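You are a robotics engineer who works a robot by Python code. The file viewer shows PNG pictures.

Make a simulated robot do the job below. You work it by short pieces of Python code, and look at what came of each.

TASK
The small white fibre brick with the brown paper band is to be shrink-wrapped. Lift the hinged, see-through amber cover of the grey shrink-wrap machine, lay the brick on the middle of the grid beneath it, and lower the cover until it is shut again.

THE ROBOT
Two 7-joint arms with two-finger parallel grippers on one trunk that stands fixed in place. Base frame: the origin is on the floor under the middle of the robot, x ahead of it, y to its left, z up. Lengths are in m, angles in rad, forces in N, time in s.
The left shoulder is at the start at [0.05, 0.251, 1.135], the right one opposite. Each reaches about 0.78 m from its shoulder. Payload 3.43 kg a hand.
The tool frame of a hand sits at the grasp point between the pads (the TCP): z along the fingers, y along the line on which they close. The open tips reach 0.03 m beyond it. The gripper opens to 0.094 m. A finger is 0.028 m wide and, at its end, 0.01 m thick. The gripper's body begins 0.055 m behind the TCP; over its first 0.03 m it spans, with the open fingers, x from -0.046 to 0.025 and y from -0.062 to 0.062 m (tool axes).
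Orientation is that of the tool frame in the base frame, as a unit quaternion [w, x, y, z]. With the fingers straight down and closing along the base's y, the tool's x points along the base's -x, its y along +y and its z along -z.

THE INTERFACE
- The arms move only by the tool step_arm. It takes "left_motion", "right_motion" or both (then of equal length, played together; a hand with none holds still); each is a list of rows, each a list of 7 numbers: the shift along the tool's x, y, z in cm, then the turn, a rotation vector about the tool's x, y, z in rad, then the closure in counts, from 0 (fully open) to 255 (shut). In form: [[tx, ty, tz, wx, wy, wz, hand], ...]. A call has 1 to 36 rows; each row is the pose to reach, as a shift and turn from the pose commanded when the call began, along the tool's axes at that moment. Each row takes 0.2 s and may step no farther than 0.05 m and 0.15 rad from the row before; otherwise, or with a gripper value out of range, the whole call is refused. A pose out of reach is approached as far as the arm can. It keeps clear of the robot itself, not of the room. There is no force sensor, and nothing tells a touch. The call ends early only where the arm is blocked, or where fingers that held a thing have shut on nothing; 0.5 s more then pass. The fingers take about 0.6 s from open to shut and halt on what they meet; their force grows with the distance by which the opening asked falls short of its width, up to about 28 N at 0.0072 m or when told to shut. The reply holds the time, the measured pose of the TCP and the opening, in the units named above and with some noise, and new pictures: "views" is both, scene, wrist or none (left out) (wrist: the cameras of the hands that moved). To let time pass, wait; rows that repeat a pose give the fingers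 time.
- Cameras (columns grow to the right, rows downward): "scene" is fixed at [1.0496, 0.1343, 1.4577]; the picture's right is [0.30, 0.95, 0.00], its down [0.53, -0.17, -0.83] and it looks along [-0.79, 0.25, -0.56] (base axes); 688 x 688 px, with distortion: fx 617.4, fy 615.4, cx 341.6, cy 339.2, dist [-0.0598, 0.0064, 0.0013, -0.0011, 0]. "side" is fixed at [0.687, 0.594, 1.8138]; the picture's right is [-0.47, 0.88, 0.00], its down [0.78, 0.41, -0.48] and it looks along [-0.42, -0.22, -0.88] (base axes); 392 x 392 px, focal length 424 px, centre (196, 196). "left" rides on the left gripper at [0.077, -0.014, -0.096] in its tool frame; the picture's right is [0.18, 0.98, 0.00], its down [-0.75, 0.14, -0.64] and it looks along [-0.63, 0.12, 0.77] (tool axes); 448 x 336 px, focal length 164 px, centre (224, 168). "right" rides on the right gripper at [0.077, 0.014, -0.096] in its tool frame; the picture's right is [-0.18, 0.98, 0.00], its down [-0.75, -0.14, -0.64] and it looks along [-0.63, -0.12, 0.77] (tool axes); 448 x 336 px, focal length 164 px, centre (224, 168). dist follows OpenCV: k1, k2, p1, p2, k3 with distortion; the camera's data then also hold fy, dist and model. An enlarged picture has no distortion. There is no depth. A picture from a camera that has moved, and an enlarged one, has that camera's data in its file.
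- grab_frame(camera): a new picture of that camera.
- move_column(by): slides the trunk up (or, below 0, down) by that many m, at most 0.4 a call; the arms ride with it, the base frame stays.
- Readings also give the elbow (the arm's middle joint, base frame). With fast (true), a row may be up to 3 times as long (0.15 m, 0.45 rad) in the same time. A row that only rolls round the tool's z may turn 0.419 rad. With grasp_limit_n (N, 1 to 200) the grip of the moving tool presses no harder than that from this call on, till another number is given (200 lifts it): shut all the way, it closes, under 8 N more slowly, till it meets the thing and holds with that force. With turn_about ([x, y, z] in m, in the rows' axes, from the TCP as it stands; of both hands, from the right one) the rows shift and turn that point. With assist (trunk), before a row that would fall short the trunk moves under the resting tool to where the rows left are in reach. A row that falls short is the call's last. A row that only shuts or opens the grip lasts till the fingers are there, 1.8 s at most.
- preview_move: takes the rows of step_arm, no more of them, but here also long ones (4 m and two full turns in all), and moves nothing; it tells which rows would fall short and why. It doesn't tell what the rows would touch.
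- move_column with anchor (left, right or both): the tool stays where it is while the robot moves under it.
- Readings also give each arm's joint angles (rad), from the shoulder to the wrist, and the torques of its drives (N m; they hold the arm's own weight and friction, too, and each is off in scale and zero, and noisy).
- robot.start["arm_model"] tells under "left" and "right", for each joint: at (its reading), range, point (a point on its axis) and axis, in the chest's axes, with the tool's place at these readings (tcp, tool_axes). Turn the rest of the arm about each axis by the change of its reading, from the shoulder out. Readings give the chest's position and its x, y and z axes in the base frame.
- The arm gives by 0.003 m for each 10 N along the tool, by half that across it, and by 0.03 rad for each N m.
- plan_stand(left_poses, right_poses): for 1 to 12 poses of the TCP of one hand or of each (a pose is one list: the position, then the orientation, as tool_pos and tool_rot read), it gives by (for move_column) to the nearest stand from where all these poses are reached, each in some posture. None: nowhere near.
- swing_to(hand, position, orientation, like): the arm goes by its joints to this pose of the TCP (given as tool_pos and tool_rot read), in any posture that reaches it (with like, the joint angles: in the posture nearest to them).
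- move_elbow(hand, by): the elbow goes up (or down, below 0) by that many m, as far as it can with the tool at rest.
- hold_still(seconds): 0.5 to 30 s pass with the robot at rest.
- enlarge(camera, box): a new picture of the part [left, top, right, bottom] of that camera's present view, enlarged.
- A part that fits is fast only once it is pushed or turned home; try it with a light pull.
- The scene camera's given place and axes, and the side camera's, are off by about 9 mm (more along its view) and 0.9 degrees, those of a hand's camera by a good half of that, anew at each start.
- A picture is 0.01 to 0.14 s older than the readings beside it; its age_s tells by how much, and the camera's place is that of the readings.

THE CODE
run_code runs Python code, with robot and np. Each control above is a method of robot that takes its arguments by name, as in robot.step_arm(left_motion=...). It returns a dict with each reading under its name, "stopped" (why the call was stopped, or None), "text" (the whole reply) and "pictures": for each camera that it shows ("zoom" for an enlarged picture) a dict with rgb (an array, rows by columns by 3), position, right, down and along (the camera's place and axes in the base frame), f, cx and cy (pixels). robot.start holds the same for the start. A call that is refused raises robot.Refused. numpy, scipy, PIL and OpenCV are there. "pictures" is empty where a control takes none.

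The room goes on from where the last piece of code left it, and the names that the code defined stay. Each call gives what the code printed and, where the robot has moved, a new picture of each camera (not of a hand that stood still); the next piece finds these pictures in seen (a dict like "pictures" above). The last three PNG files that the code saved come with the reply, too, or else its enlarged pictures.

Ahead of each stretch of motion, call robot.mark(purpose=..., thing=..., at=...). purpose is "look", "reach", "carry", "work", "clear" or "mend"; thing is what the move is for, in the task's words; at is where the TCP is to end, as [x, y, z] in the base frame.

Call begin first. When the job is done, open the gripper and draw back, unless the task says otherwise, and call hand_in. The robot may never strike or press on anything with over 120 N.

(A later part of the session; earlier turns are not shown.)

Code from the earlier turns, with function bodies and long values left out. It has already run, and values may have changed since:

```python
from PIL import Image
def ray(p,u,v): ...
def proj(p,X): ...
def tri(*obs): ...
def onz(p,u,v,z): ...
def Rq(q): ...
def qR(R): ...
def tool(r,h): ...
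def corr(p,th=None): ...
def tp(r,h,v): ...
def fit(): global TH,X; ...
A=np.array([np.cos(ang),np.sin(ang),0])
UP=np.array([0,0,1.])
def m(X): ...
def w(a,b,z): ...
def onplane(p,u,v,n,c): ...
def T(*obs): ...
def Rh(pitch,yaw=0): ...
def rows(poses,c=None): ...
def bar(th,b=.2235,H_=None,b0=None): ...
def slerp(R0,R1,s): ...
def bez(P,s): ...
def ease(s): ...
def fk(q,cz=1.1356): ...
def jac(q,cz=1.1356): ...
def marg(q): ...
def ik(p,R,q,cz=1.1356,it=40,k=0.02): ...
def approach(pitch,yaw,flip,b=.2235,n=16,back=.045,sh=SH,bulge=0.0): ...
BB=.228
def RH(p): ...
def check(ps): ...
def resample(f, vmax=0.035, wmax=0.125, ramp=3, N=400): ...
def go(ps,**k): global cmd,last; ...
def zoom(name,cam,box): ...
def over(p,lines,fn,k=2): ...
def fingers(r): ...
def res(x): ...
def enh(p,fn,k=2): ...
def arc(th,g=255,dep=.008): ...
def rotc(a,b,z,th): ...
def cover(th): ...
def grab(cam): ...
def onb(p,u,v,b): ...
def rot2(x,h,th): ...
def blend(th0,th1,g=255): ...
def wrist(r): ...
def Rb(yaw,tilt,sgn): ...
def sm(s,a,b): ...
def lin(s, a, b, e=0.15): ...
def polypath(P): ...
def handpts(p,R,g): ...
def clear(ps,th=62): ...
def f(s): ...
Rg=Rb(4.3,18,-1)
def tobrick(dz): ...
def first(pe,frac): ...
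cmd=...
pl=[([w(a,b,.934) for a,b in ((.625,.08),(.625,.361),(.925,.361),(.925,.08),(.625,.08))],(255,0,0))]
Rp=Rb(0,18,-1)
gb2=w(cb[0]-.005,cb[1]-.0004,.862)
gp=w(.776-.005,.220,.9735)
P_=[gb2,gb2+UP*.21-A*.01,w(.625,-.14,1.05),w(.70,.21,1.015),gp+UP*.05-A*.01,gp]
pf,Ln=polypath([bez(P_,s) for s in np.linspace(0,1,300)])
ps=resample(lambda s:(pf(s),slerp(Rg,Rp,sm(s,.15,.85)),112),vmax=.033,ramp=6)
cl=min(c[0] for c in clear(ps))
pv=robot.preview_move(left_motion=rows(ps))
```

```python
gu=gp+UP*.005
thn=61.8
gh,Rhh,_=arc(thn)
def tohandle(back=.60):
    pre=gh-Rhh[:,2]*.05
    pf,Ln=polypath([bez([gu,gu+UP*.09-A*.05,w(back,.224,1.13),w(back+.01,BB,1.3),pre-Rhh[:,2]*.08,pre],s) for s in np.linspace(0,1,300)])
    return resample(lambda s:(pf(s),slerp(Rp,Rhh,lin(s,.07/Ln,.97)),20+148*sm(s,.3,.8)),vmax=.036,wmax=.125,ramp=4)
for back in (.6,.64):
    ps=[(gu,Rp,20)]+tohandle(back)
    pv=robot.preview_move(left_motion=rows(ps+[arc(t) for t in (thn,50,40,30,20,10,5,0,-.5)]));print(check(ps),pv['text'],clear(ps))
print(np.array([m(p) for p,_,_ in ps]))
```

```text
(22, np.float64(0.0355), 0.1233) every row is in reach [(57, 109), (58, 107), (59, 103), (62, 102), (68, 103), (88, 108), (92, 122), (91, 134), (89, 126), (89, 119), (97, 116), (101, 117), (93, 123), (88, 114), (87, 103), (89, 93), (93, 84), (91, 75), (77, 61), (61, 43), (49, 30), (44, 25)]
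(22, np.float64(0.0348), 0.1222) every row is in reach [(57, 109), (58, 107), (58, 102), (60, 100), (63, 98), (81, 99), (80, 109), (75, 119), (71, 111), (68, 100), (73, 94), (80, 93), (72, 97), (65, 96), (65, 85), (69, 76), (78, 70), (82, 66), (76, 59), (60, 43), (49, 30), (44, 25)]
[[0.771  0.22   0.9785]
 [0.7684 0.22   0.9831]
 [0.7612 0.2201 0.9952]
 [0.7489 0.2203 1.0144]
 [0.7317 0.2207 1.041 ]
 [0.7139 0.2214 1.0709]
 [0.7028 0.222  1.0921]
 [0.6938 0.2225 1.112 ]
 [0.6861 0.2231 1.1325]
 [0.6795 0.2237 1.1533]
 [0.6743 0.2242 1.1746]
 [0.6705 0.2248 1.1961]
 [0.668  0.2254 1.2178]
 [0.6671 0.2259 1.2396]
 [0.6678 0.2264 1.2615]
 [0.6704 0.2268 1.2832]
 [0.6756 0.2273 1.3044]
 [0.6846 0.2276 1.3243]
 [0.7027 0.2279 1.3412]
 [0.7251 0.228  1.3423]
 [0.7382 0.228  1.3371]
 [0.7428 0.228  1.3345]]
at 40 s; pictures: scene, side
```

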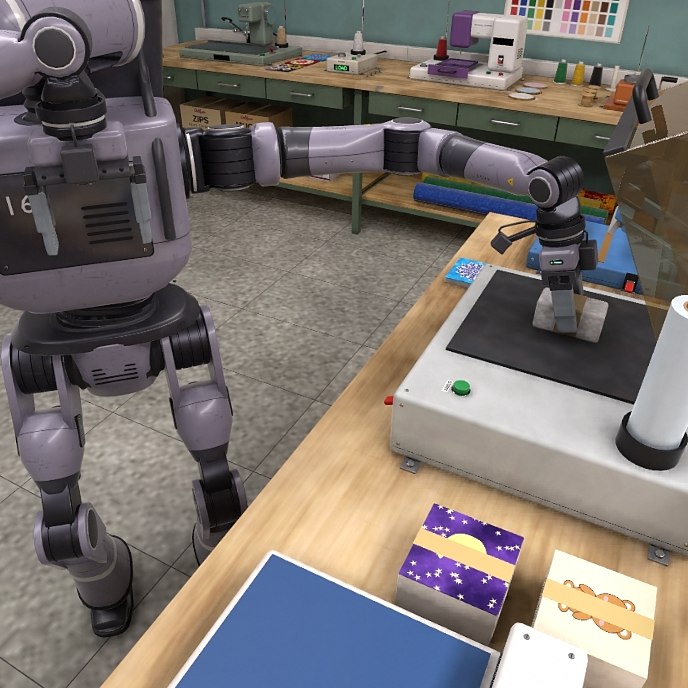

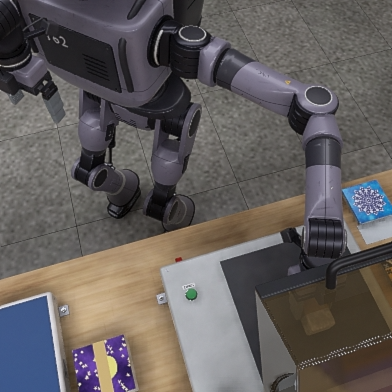

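```python
ps=tohandle(.63)
robot.mark(purpose='clear',thing='white fibre brick',at=[float(x) for x in gu])
r14=go([(gu,Rp,100),(gu,Rp,20)],views='none')
if r14['left_finger_gap']>.082:
    robot.mark(purpose='reach',thing='handle of the amber cover',at=[float(x) for x in gh])
    r15=go(ps)
    zoom('C16','scene',[550,20,688,190]);over(C16,cover(62)+fingers(r15),'a.png',2)
    zoom('C17','scene',[490,250,630,390]);lf15=grab('left')
    bx=[([w(.776+a,.22+b,z) for a,b in ((-.049,-.032),(.049,-.032),(.049,.032),(-.049,.032),(-.049,-.032))],(255,0,0)) for z in (.935,.984)]
    over(C17,bx,'b.png',1);over(lf15,bx+pl+cover(62)[:1],'c.png',3)
```

```text
clock: 40.2
left_tool_pos: [0.3891, 0.7002, 0.9781]
left_tool_rot: [0.143, -0.378, 0.913, 0.057]
left_finger_gap: 0.0863
left_joint angles: [1.738, 1.527, -1.663, 1.197, -1.726, 1.36, -2.681]
left_joint torques: [6.25, -2.24, 5.53, 0.59, -0.17, -0.31, 0.01]
left_elbow: [0.0828, 0.545, 1.1402]
right_tool_pos: [0.3359, 0.0549, 1.1689]
right_tool_rot: [0.0, -0.001, 1.0, 0.001]
right_finger_gap: 0.0938
right_joint angles: [2.054, -0.037, -1.354, 1.393, -1.114, 1.826, -1.6]
right_joint torques: [10.95, 1.68, 5.42, -2.0, 0.12, -0.06, -0.06]
right_elbow: [0.3118, -0.2211, 1.2753]
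left joints allow a turn about the tool's z of: [0.175, -5.585]
trunk travel left (down, up): [-0.351, 0.081]
chest position: [-0.0001, -0.0002, 1.1349]
chest axes: [[1.0, 0.0, 0.0001], [0.0, 1.0, 0.0002], [-0.0001, -0.0002, 1.0]]
at [0.7703 0.22   0.9781] err [-0.0007 -0.     -0.0004] [ 0.0041  0.0051 -0.0003] stopped None
clock: 45.1
left_tool_pos: [0.3633, 0.6871, 1.3337]
left_tool_rot: [-0.46, 0.802, -0.331, 0.19]
left_finger_gap: 0.0343
left_joint angles: [2.197, 1.393, -1.147, 1.375, -2.313, 1.679, -1.229]
left_joint torques: [5.37, -6.85, 3.3, 1.59, -0.3, -0.97, 0.04]
left_elbow: [0.1011, 0.5406, 1.1824]
right_tool_pos: [0.336, 0.0551, 1.1689]
right_tool_rot: [0.0, -0.001, 1.0, 0.001]
right_finger_gap: 0.0938
right_joint angles: [2.056, -0.037, -1.354, 1.391, -1.114, 1.827, -1.602]
right_joint torques: [10.27, 1.72, 4.79, -1.96, 0.07, -0.01, -0.06]
right_elbow: [0.3082, -0.22, 1.2788]
left joints allow a turn about the tool's z of: [1.745, -4.538]
trunk travel left (down, up): [-0.351, 0.081]
chest position: [-0.0001, -0.0, 1.1348]
chest axes: [[1.0, 0.0, 0.0001], [0.0, 1.0, 0.0001], [-0.0001, -0.0001, 1.0]]
at [0.7427 0.229  1.3337] err [-0.0001  0.001  -0.0008] [ 0.0035 -0.002  -0.0014] stopped None
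at 45 s; pictures: scene, left, side, a.png, b.png, c.png
```

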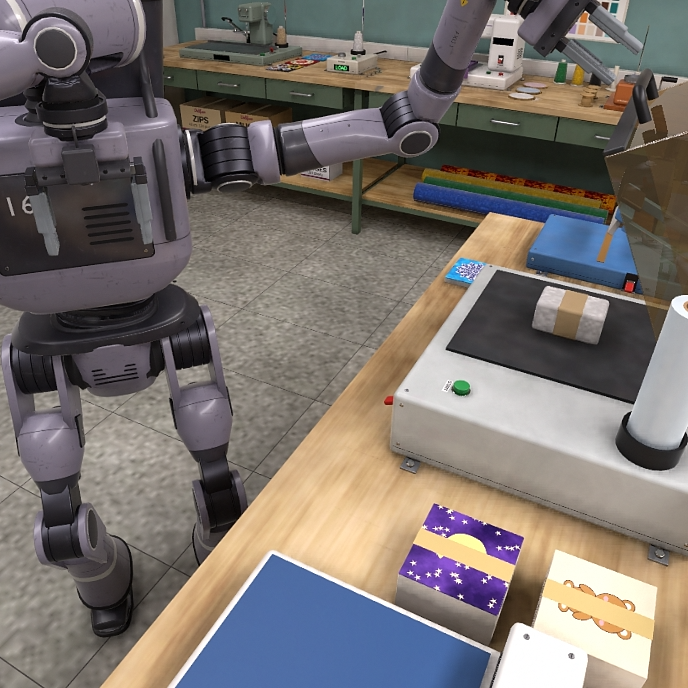

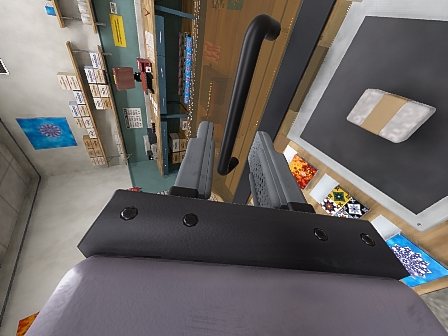

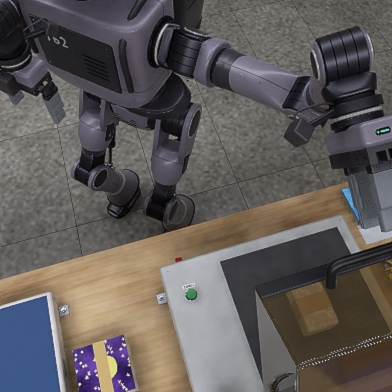

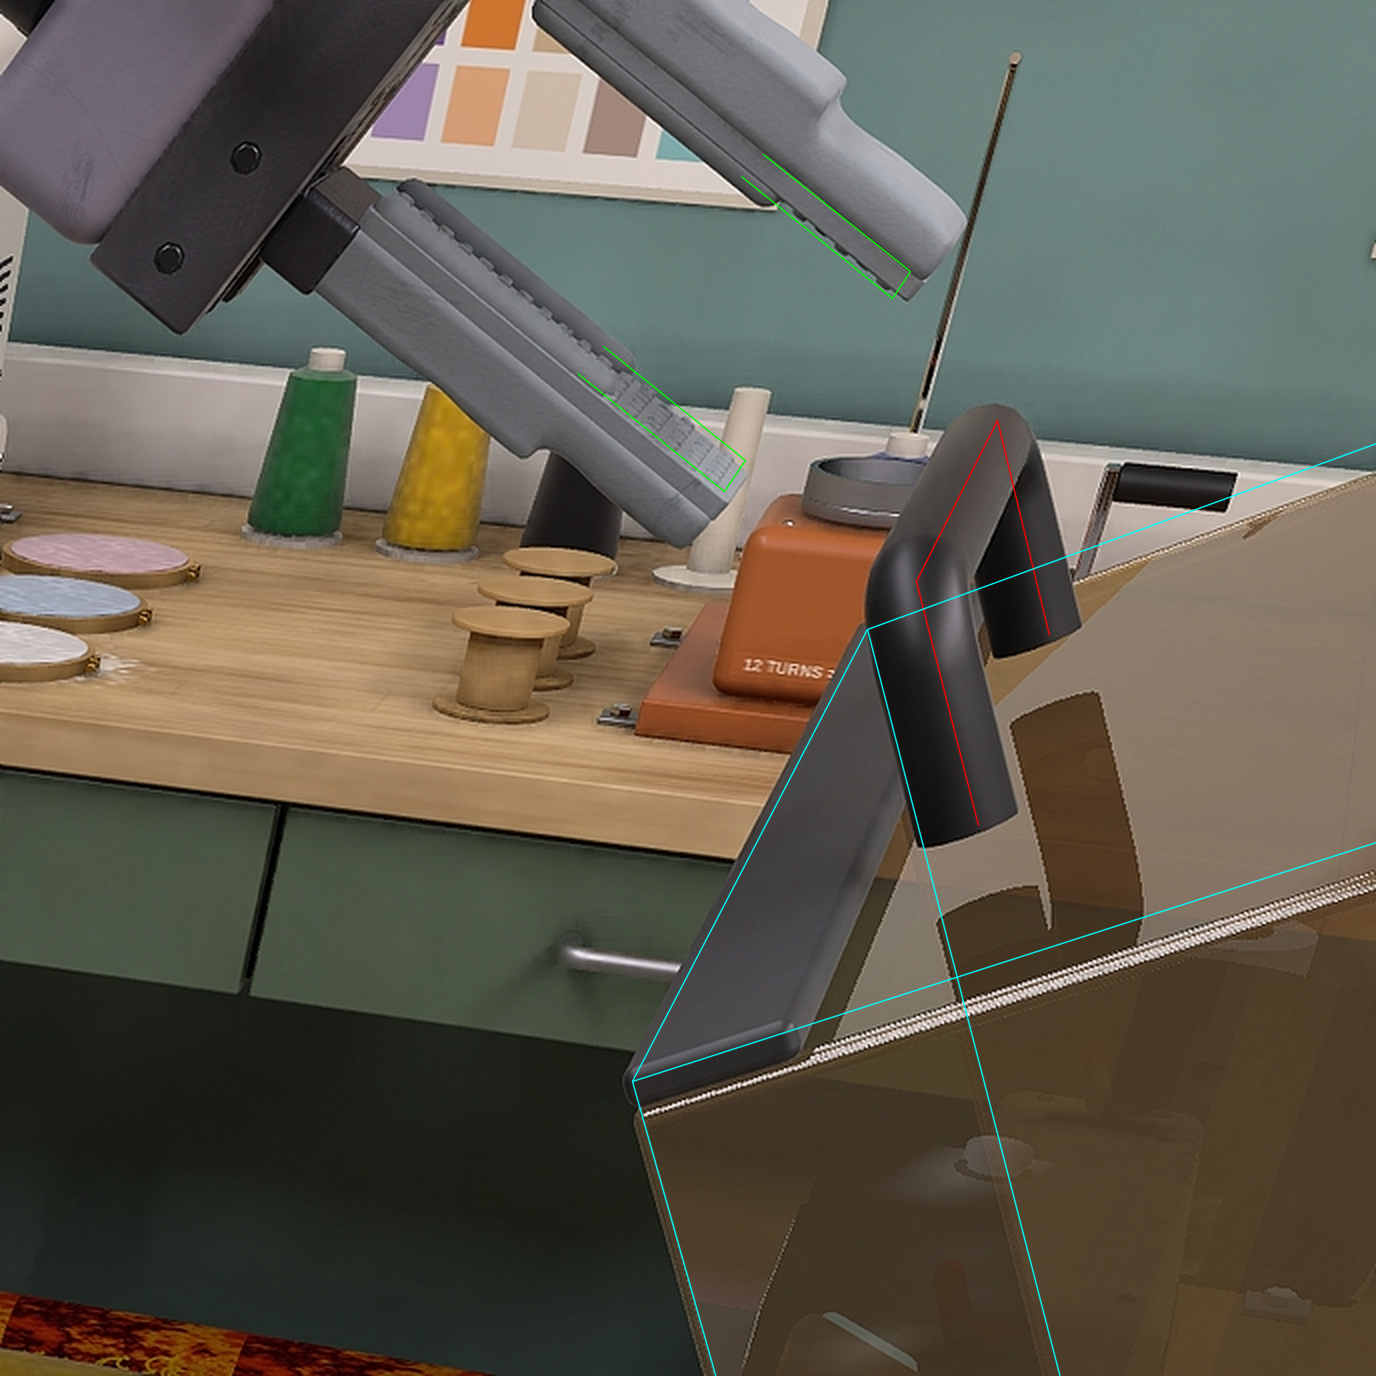

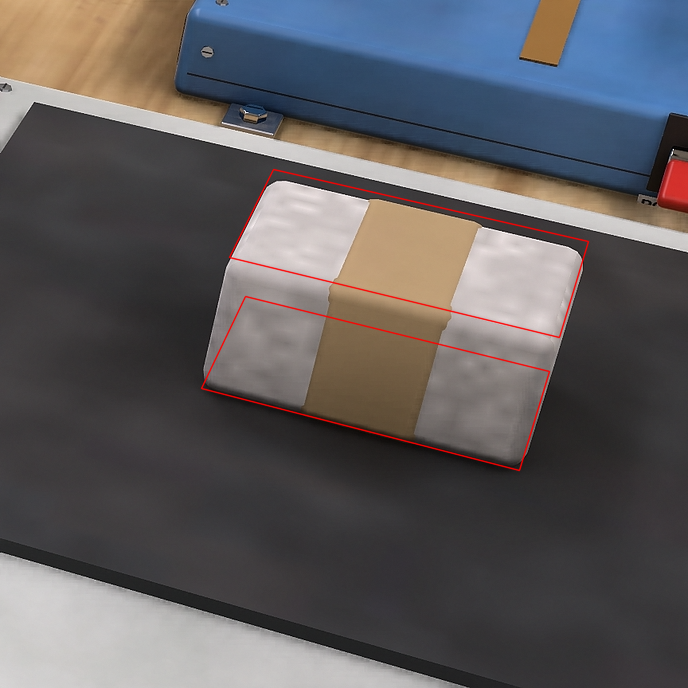

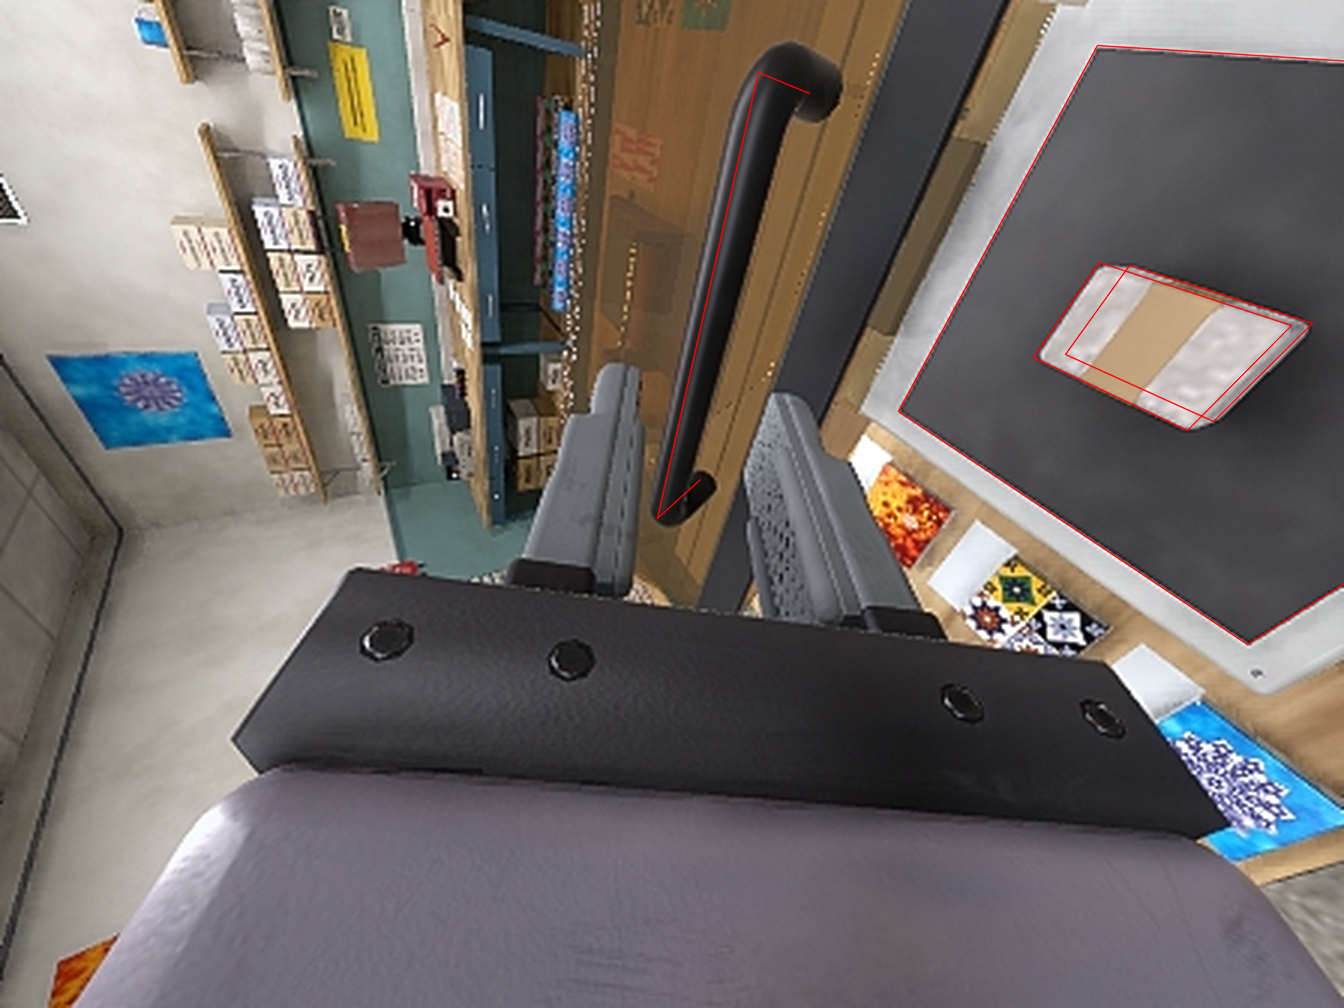

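```python
c0=cmd;gh=gh-A*.001-UP*.0005
pin=[(c0[0]+(gh-c0[0])*s,Rhh,168) for s in (.12,.35,.62,.87,1)]+[(gh,Rhh,255)]
ths=thn+(-0.6-thn)*np.array([lin(s,0,1,.22) for s in np.linspace(0,1,28)[1:]])
pc=[arc(t) for t in ths]
pv=robot.preview_move(left_motion=rows(pin+pc+[(arc(0)[0]-RH(55)[:,2]*.04,RH(55),175)]));print(check(pin+pc),pv['text'])
if 'every row' in pv['text']:
    r16=go(pin,grasp_limit_n=20,views='none')
    if .012<r16['left_finger_gap']<.017 and not r16['stopped']:
        robot.mark(purpose='work',thing='lower the amber cover until it is shut',at=[float(x) for x in arc(0)[0]])
        r17=go(pc);print(wrist(r17))
        zoom('C18','scene',[400,265,510,375])
        Image.fromarray(np.hstack([C5['rgb'],C18['rgb']])).save('a.png')
```

```text
(33, np.float64(0.0204), 0.0267) every row is in reach
clock: 48.5
left_tool_pos: [0.3936, 0.7158, 1.3082]
left_tool_rot: [-0.459, 0.802, -0.334, 0.187]
left_finger_gap: 0.0138
left_joint angles: [2.121, 1.382, -1.173, 1.258, -2.302, 1.534, -1.246]
left_joint torques: [6.89, -6.8, 4.3, 1.72, -0.22, -1.05, 0.15]
left_elbow: [0.1105, 0.5393, 1.1774]
right_tool_pos: [0.336, 0.0551, 1.1689]
right_tool_rot: [0.0, -0.001, 1.0, 0.001]
right_finger_gap: 0.0938
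right_joint angles: [2.056, -0.037, -1.354, 1.391, -1.114, 1.827, -1.602]
right_joint torques: [10.68, 1.93, 5.19, -2.11, 0.21, 0.01, -0.11]
right_elbow: [0.3082, -0.22, 1.2788]
left joints allow a turn about the tool's z of: [1.745, -4.189]
trunk travel left (down, up): [-0.351, 0.081]
chest position: [-0.0, -0.0, 1.1348]
chest axes: [[1.0, 0.0, 0.0], [0.0, 1.0, 0.0], [0.0, 0.0, 1.0]]
at [0.7845 0.2278 1.3082] err [-0.0004 -0.0002 -0.0004] [-0.0012 -0.0034  0.0058] stopped None
clock: 54.2
left_tool_pos: [0.2356, 0.5571, 0.9783]
left_tool_rot: [-0.282, 0.88, -0.363, 0.121]
left_finger_gap: 0.0138
left_joint angles: [1.976, 2.328, -1.77, 2.389, -2.145, 1.415, -0.735]
left_joint torques: [-5.57, -0.42, -0.36, 0.28, 0.68, 1.29, -0.2]
left_elbow: [-0.1223, 0.4832, 1.0564]
right_tool_pos: [0.3364, 0.0537, 1.1685]
right_tool_rot: [0.0, -0.001, 1.0, 0.001]
right_finger_gap: 0.0938
right_joint angles: [2.054, -0.037, -1.356, 1.393, -1.114, 1.824, -1.6]
right_joint torques: [10.0, 2.09, 4.77, -1.71, 0.14, -0.12, -0.08]
right_elbow: [0.3092, -0.2226, 1.2773]
left joints allow a turn about the tool's z of: [3.491, -4.189]
trunk travel left (down, up): [-0.351, 0.081]
chest position: [0.0003, -0.0002, 1.1355]
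chest axes: [[1.0, 0.0, 0.0001], [0.0, 1.0, 0.0011], [-0.0001, -0.0011, 1.0]]
at [0.5605 0.2273 0.9783] err [ 0.0013 -0.0007  0.0067] [ 0.0128  0.0065 -0.005 ] stopped None
(array([-1.399 , -0.4743,  0.2   ]), array([-1.864 , -0.4812,  0.2   ]))
at 54 s; pictures: scene, left, side, a.png
```

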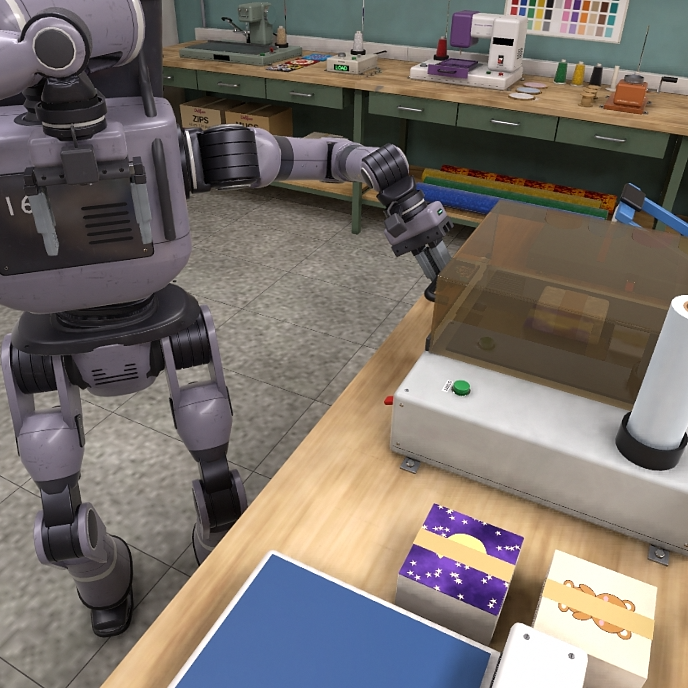

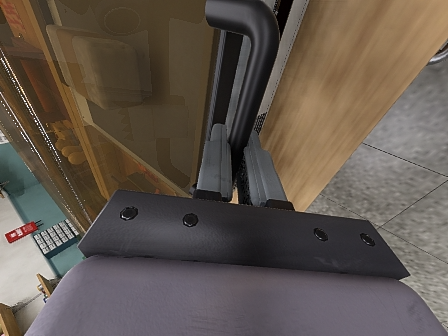

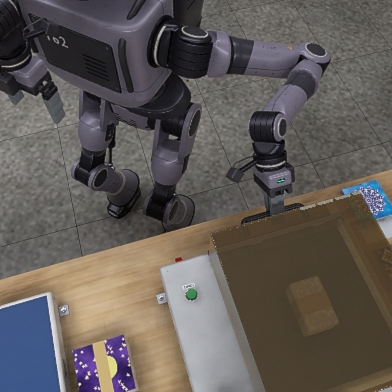

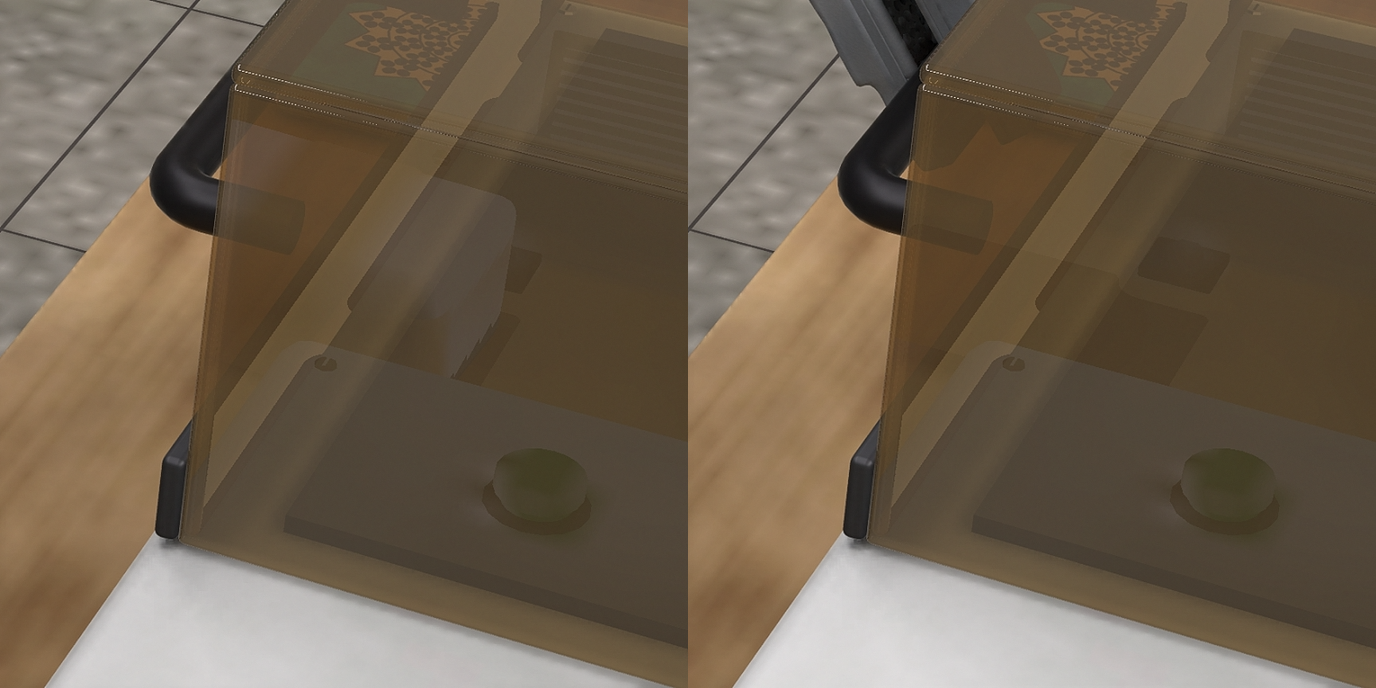

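```python
g0=arc(0)[0]+UP*.001;R55=RH(55);pa=g0-R55[:,2]*.032;pend=w(.465,BB,1.12)
pf,Ln=polypath([g0]+[bez([pa,pa-R55[:,2]*.035,pend],s) for s in np.linspace(0,1,100)])
ps=resample(lambda s:(pf(s),RH(55+25*lin(s,.15,.9)),182*(1-sm(s,.3,.95))),vmax=.028,ramp=4)
pre_=[(g0,R55,190),(g0,R55,182)]
pv=robot.preview_move(left_motion=rows(pre_+ps));print(check(pre_+ps),pv['text'],clear(ps,0))
if 'every row' in pv['text']:
    robot.mark(purpose='clear',thing='handle of the amber cover',at=[float(x) for x in pend])
    r18=go(pre_[1:],views='none')
    if r18['left_finger_gap']>.022:
        r19=go(ps)
        zoom('C19','scene',[400,265,510,375]);zoom('S12','side',[200,200,392,392])
        Image.fromarray(np.hstack([C5['rgb'],C19['rgb']])).save('a.png');over(S12,pl+bx[1:],'b.png',2)
```

```text
(12, np.float64(0.0277), 0.1104) every row is in reach [(5, 14), (11, 7), (21, 11), (36, 31), (46, 56), (52, 80), (60, 100), (71, 115), (80, 125), (84, 129)]
clock: 55.2
left_tool_pos: [0.2337, 0.5568, 0.9773]
left_tool_rot: [-0.278, 0.881, -0.364, 0.115]
left_finger_gap: 0.0268
left_joint angles: [1.969, 2.321, -1.763, 2.389, -2.138, 1.426, -0.735]
left_joint torques: [-1.84, -2.9, 4.96, 1.08, -0.39, -0.48, 0.01]
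left_elbow: [-0.1235, 0.484, 1.0582]
right_tool_pos: [0.3369, 0.0559, 1.1686]
right_tool_rot: [0.0, -0.001, 1.0, 0.001]
right_finger_gap: 0.0938
right_joint angles: [2.056, -0.037, -1.354, 1.391, -1.114, 1.826, -1.6]
right_joint torques: [10.12, 1.77, 5.38, -1.54, 0.14, -0.07, -0.14]
right_elbow: [0.3092, -0.2226, 1.2773]
left joints allow a turn about the tool's z of: [2.443, -4.189]
trunk travel left (down, up): [-0.351, 0.081]
chest position: [-0.0006, 0.0005, 1.1355]
chest axes: [[1.0, 0.0, 0.0001], [0.0, 1.0, 0.0], [-0.0001, 0.0, 1.0]]
at [0.559  0.2285 0.9773] err [-0.0004  0.0005  0.0005] [ 0.0006 -0.0008 -0.0015] stopped None
clock: 57.7
left_tool_pos: [0.1677, 0.4891, 1.1195]
left_tool_rot: [-0.08, 0.92, -0.382, 0.035]
left_finger_gap: 0.0935
left_joint angles: [1.508, 2.155, -0.82, 2.244, -1.222, 1.974, -0.623]
left_joint torques: [-0.94, 1.18, 3.89, -1.78, -0.15, -0.19, -0.06]
left_elbow: [-0.1007, 0.5088, 1.1608]
right_tool_pos: [0.3369, 0.056, 1.1684]
right_tool_rot: [0.0, -0.001, 1.0, 0.001]
right_finger_gap: 0.0938
right_joint angles: [2.053, -0.035, -1.356, 1.396, -1.115, 1.822, -1.599]
right_joint torques: [9.81, 2.48, 4.45, -1.74, 0.01, -0.12, -0.16]
right_elbow: [0.3089, -0.2223, 1.277]
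left joints allow a turn about the tool's z of: [2.269, -3.84]
trunk travel left (down, up): [-0.351, 0.081]
chest position: [0.0008, 0.0009, 1.1372]
chest axes: [[1.0, 0.0, 0.0], [0.0, 1.0, 0.0], [0.0, 0.0, 1.0]]
at [0.4644 0.2273 1.1195] err [-0.0006 -0.0007 -0.0005] [0.0003 0.0036 0.0014] stopped None
at 58 s; pictures: scene, left, side, a.png, b.png
```

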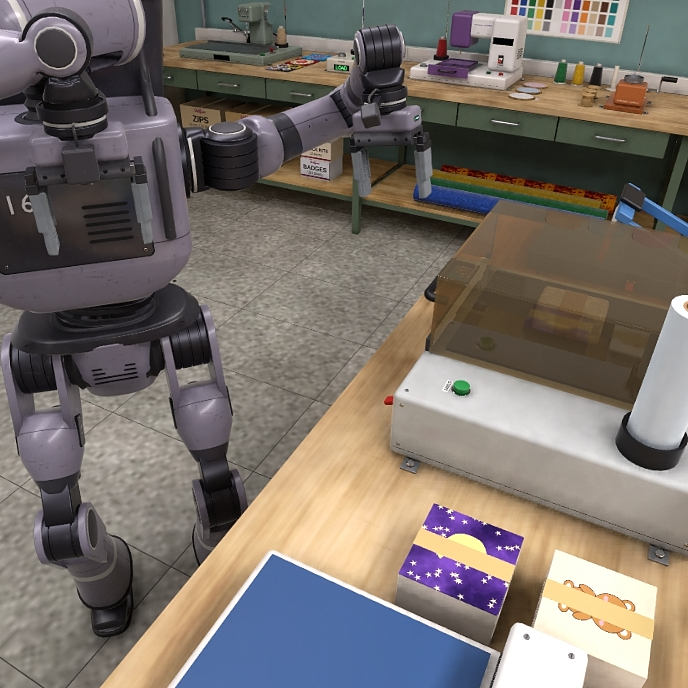

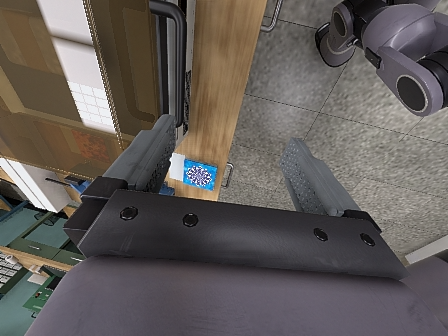

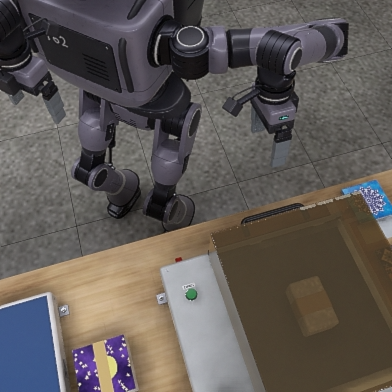

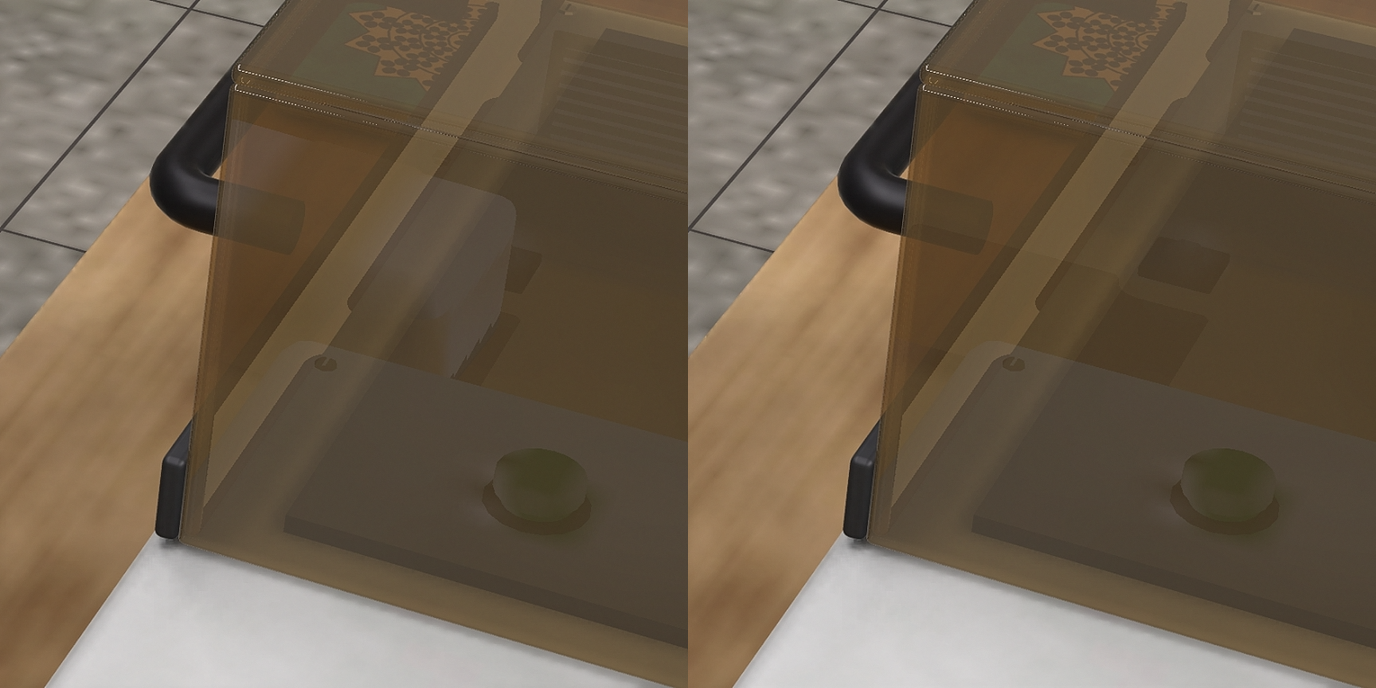

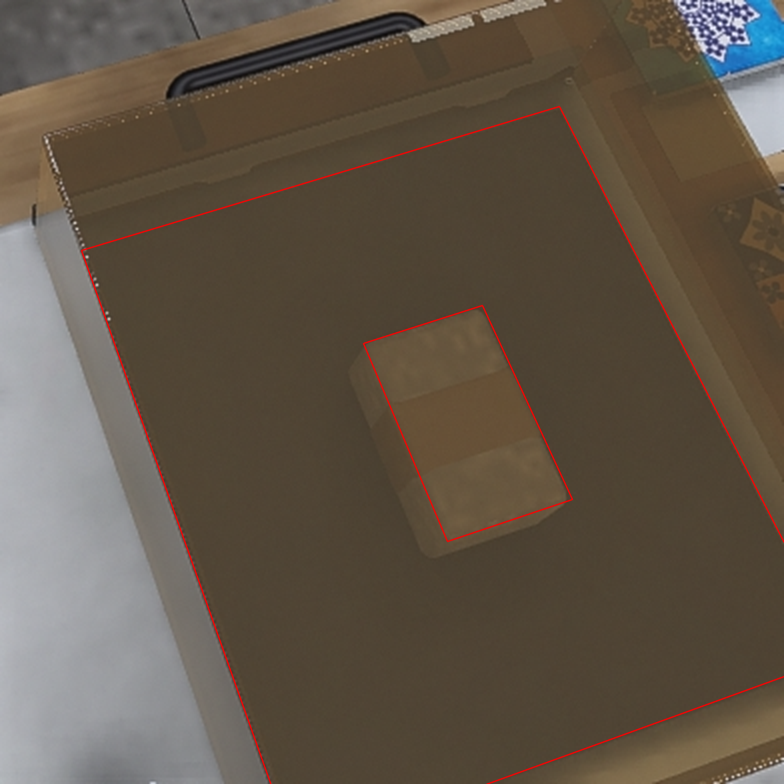

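Request:
hand_in()

```text
Handed in.
```

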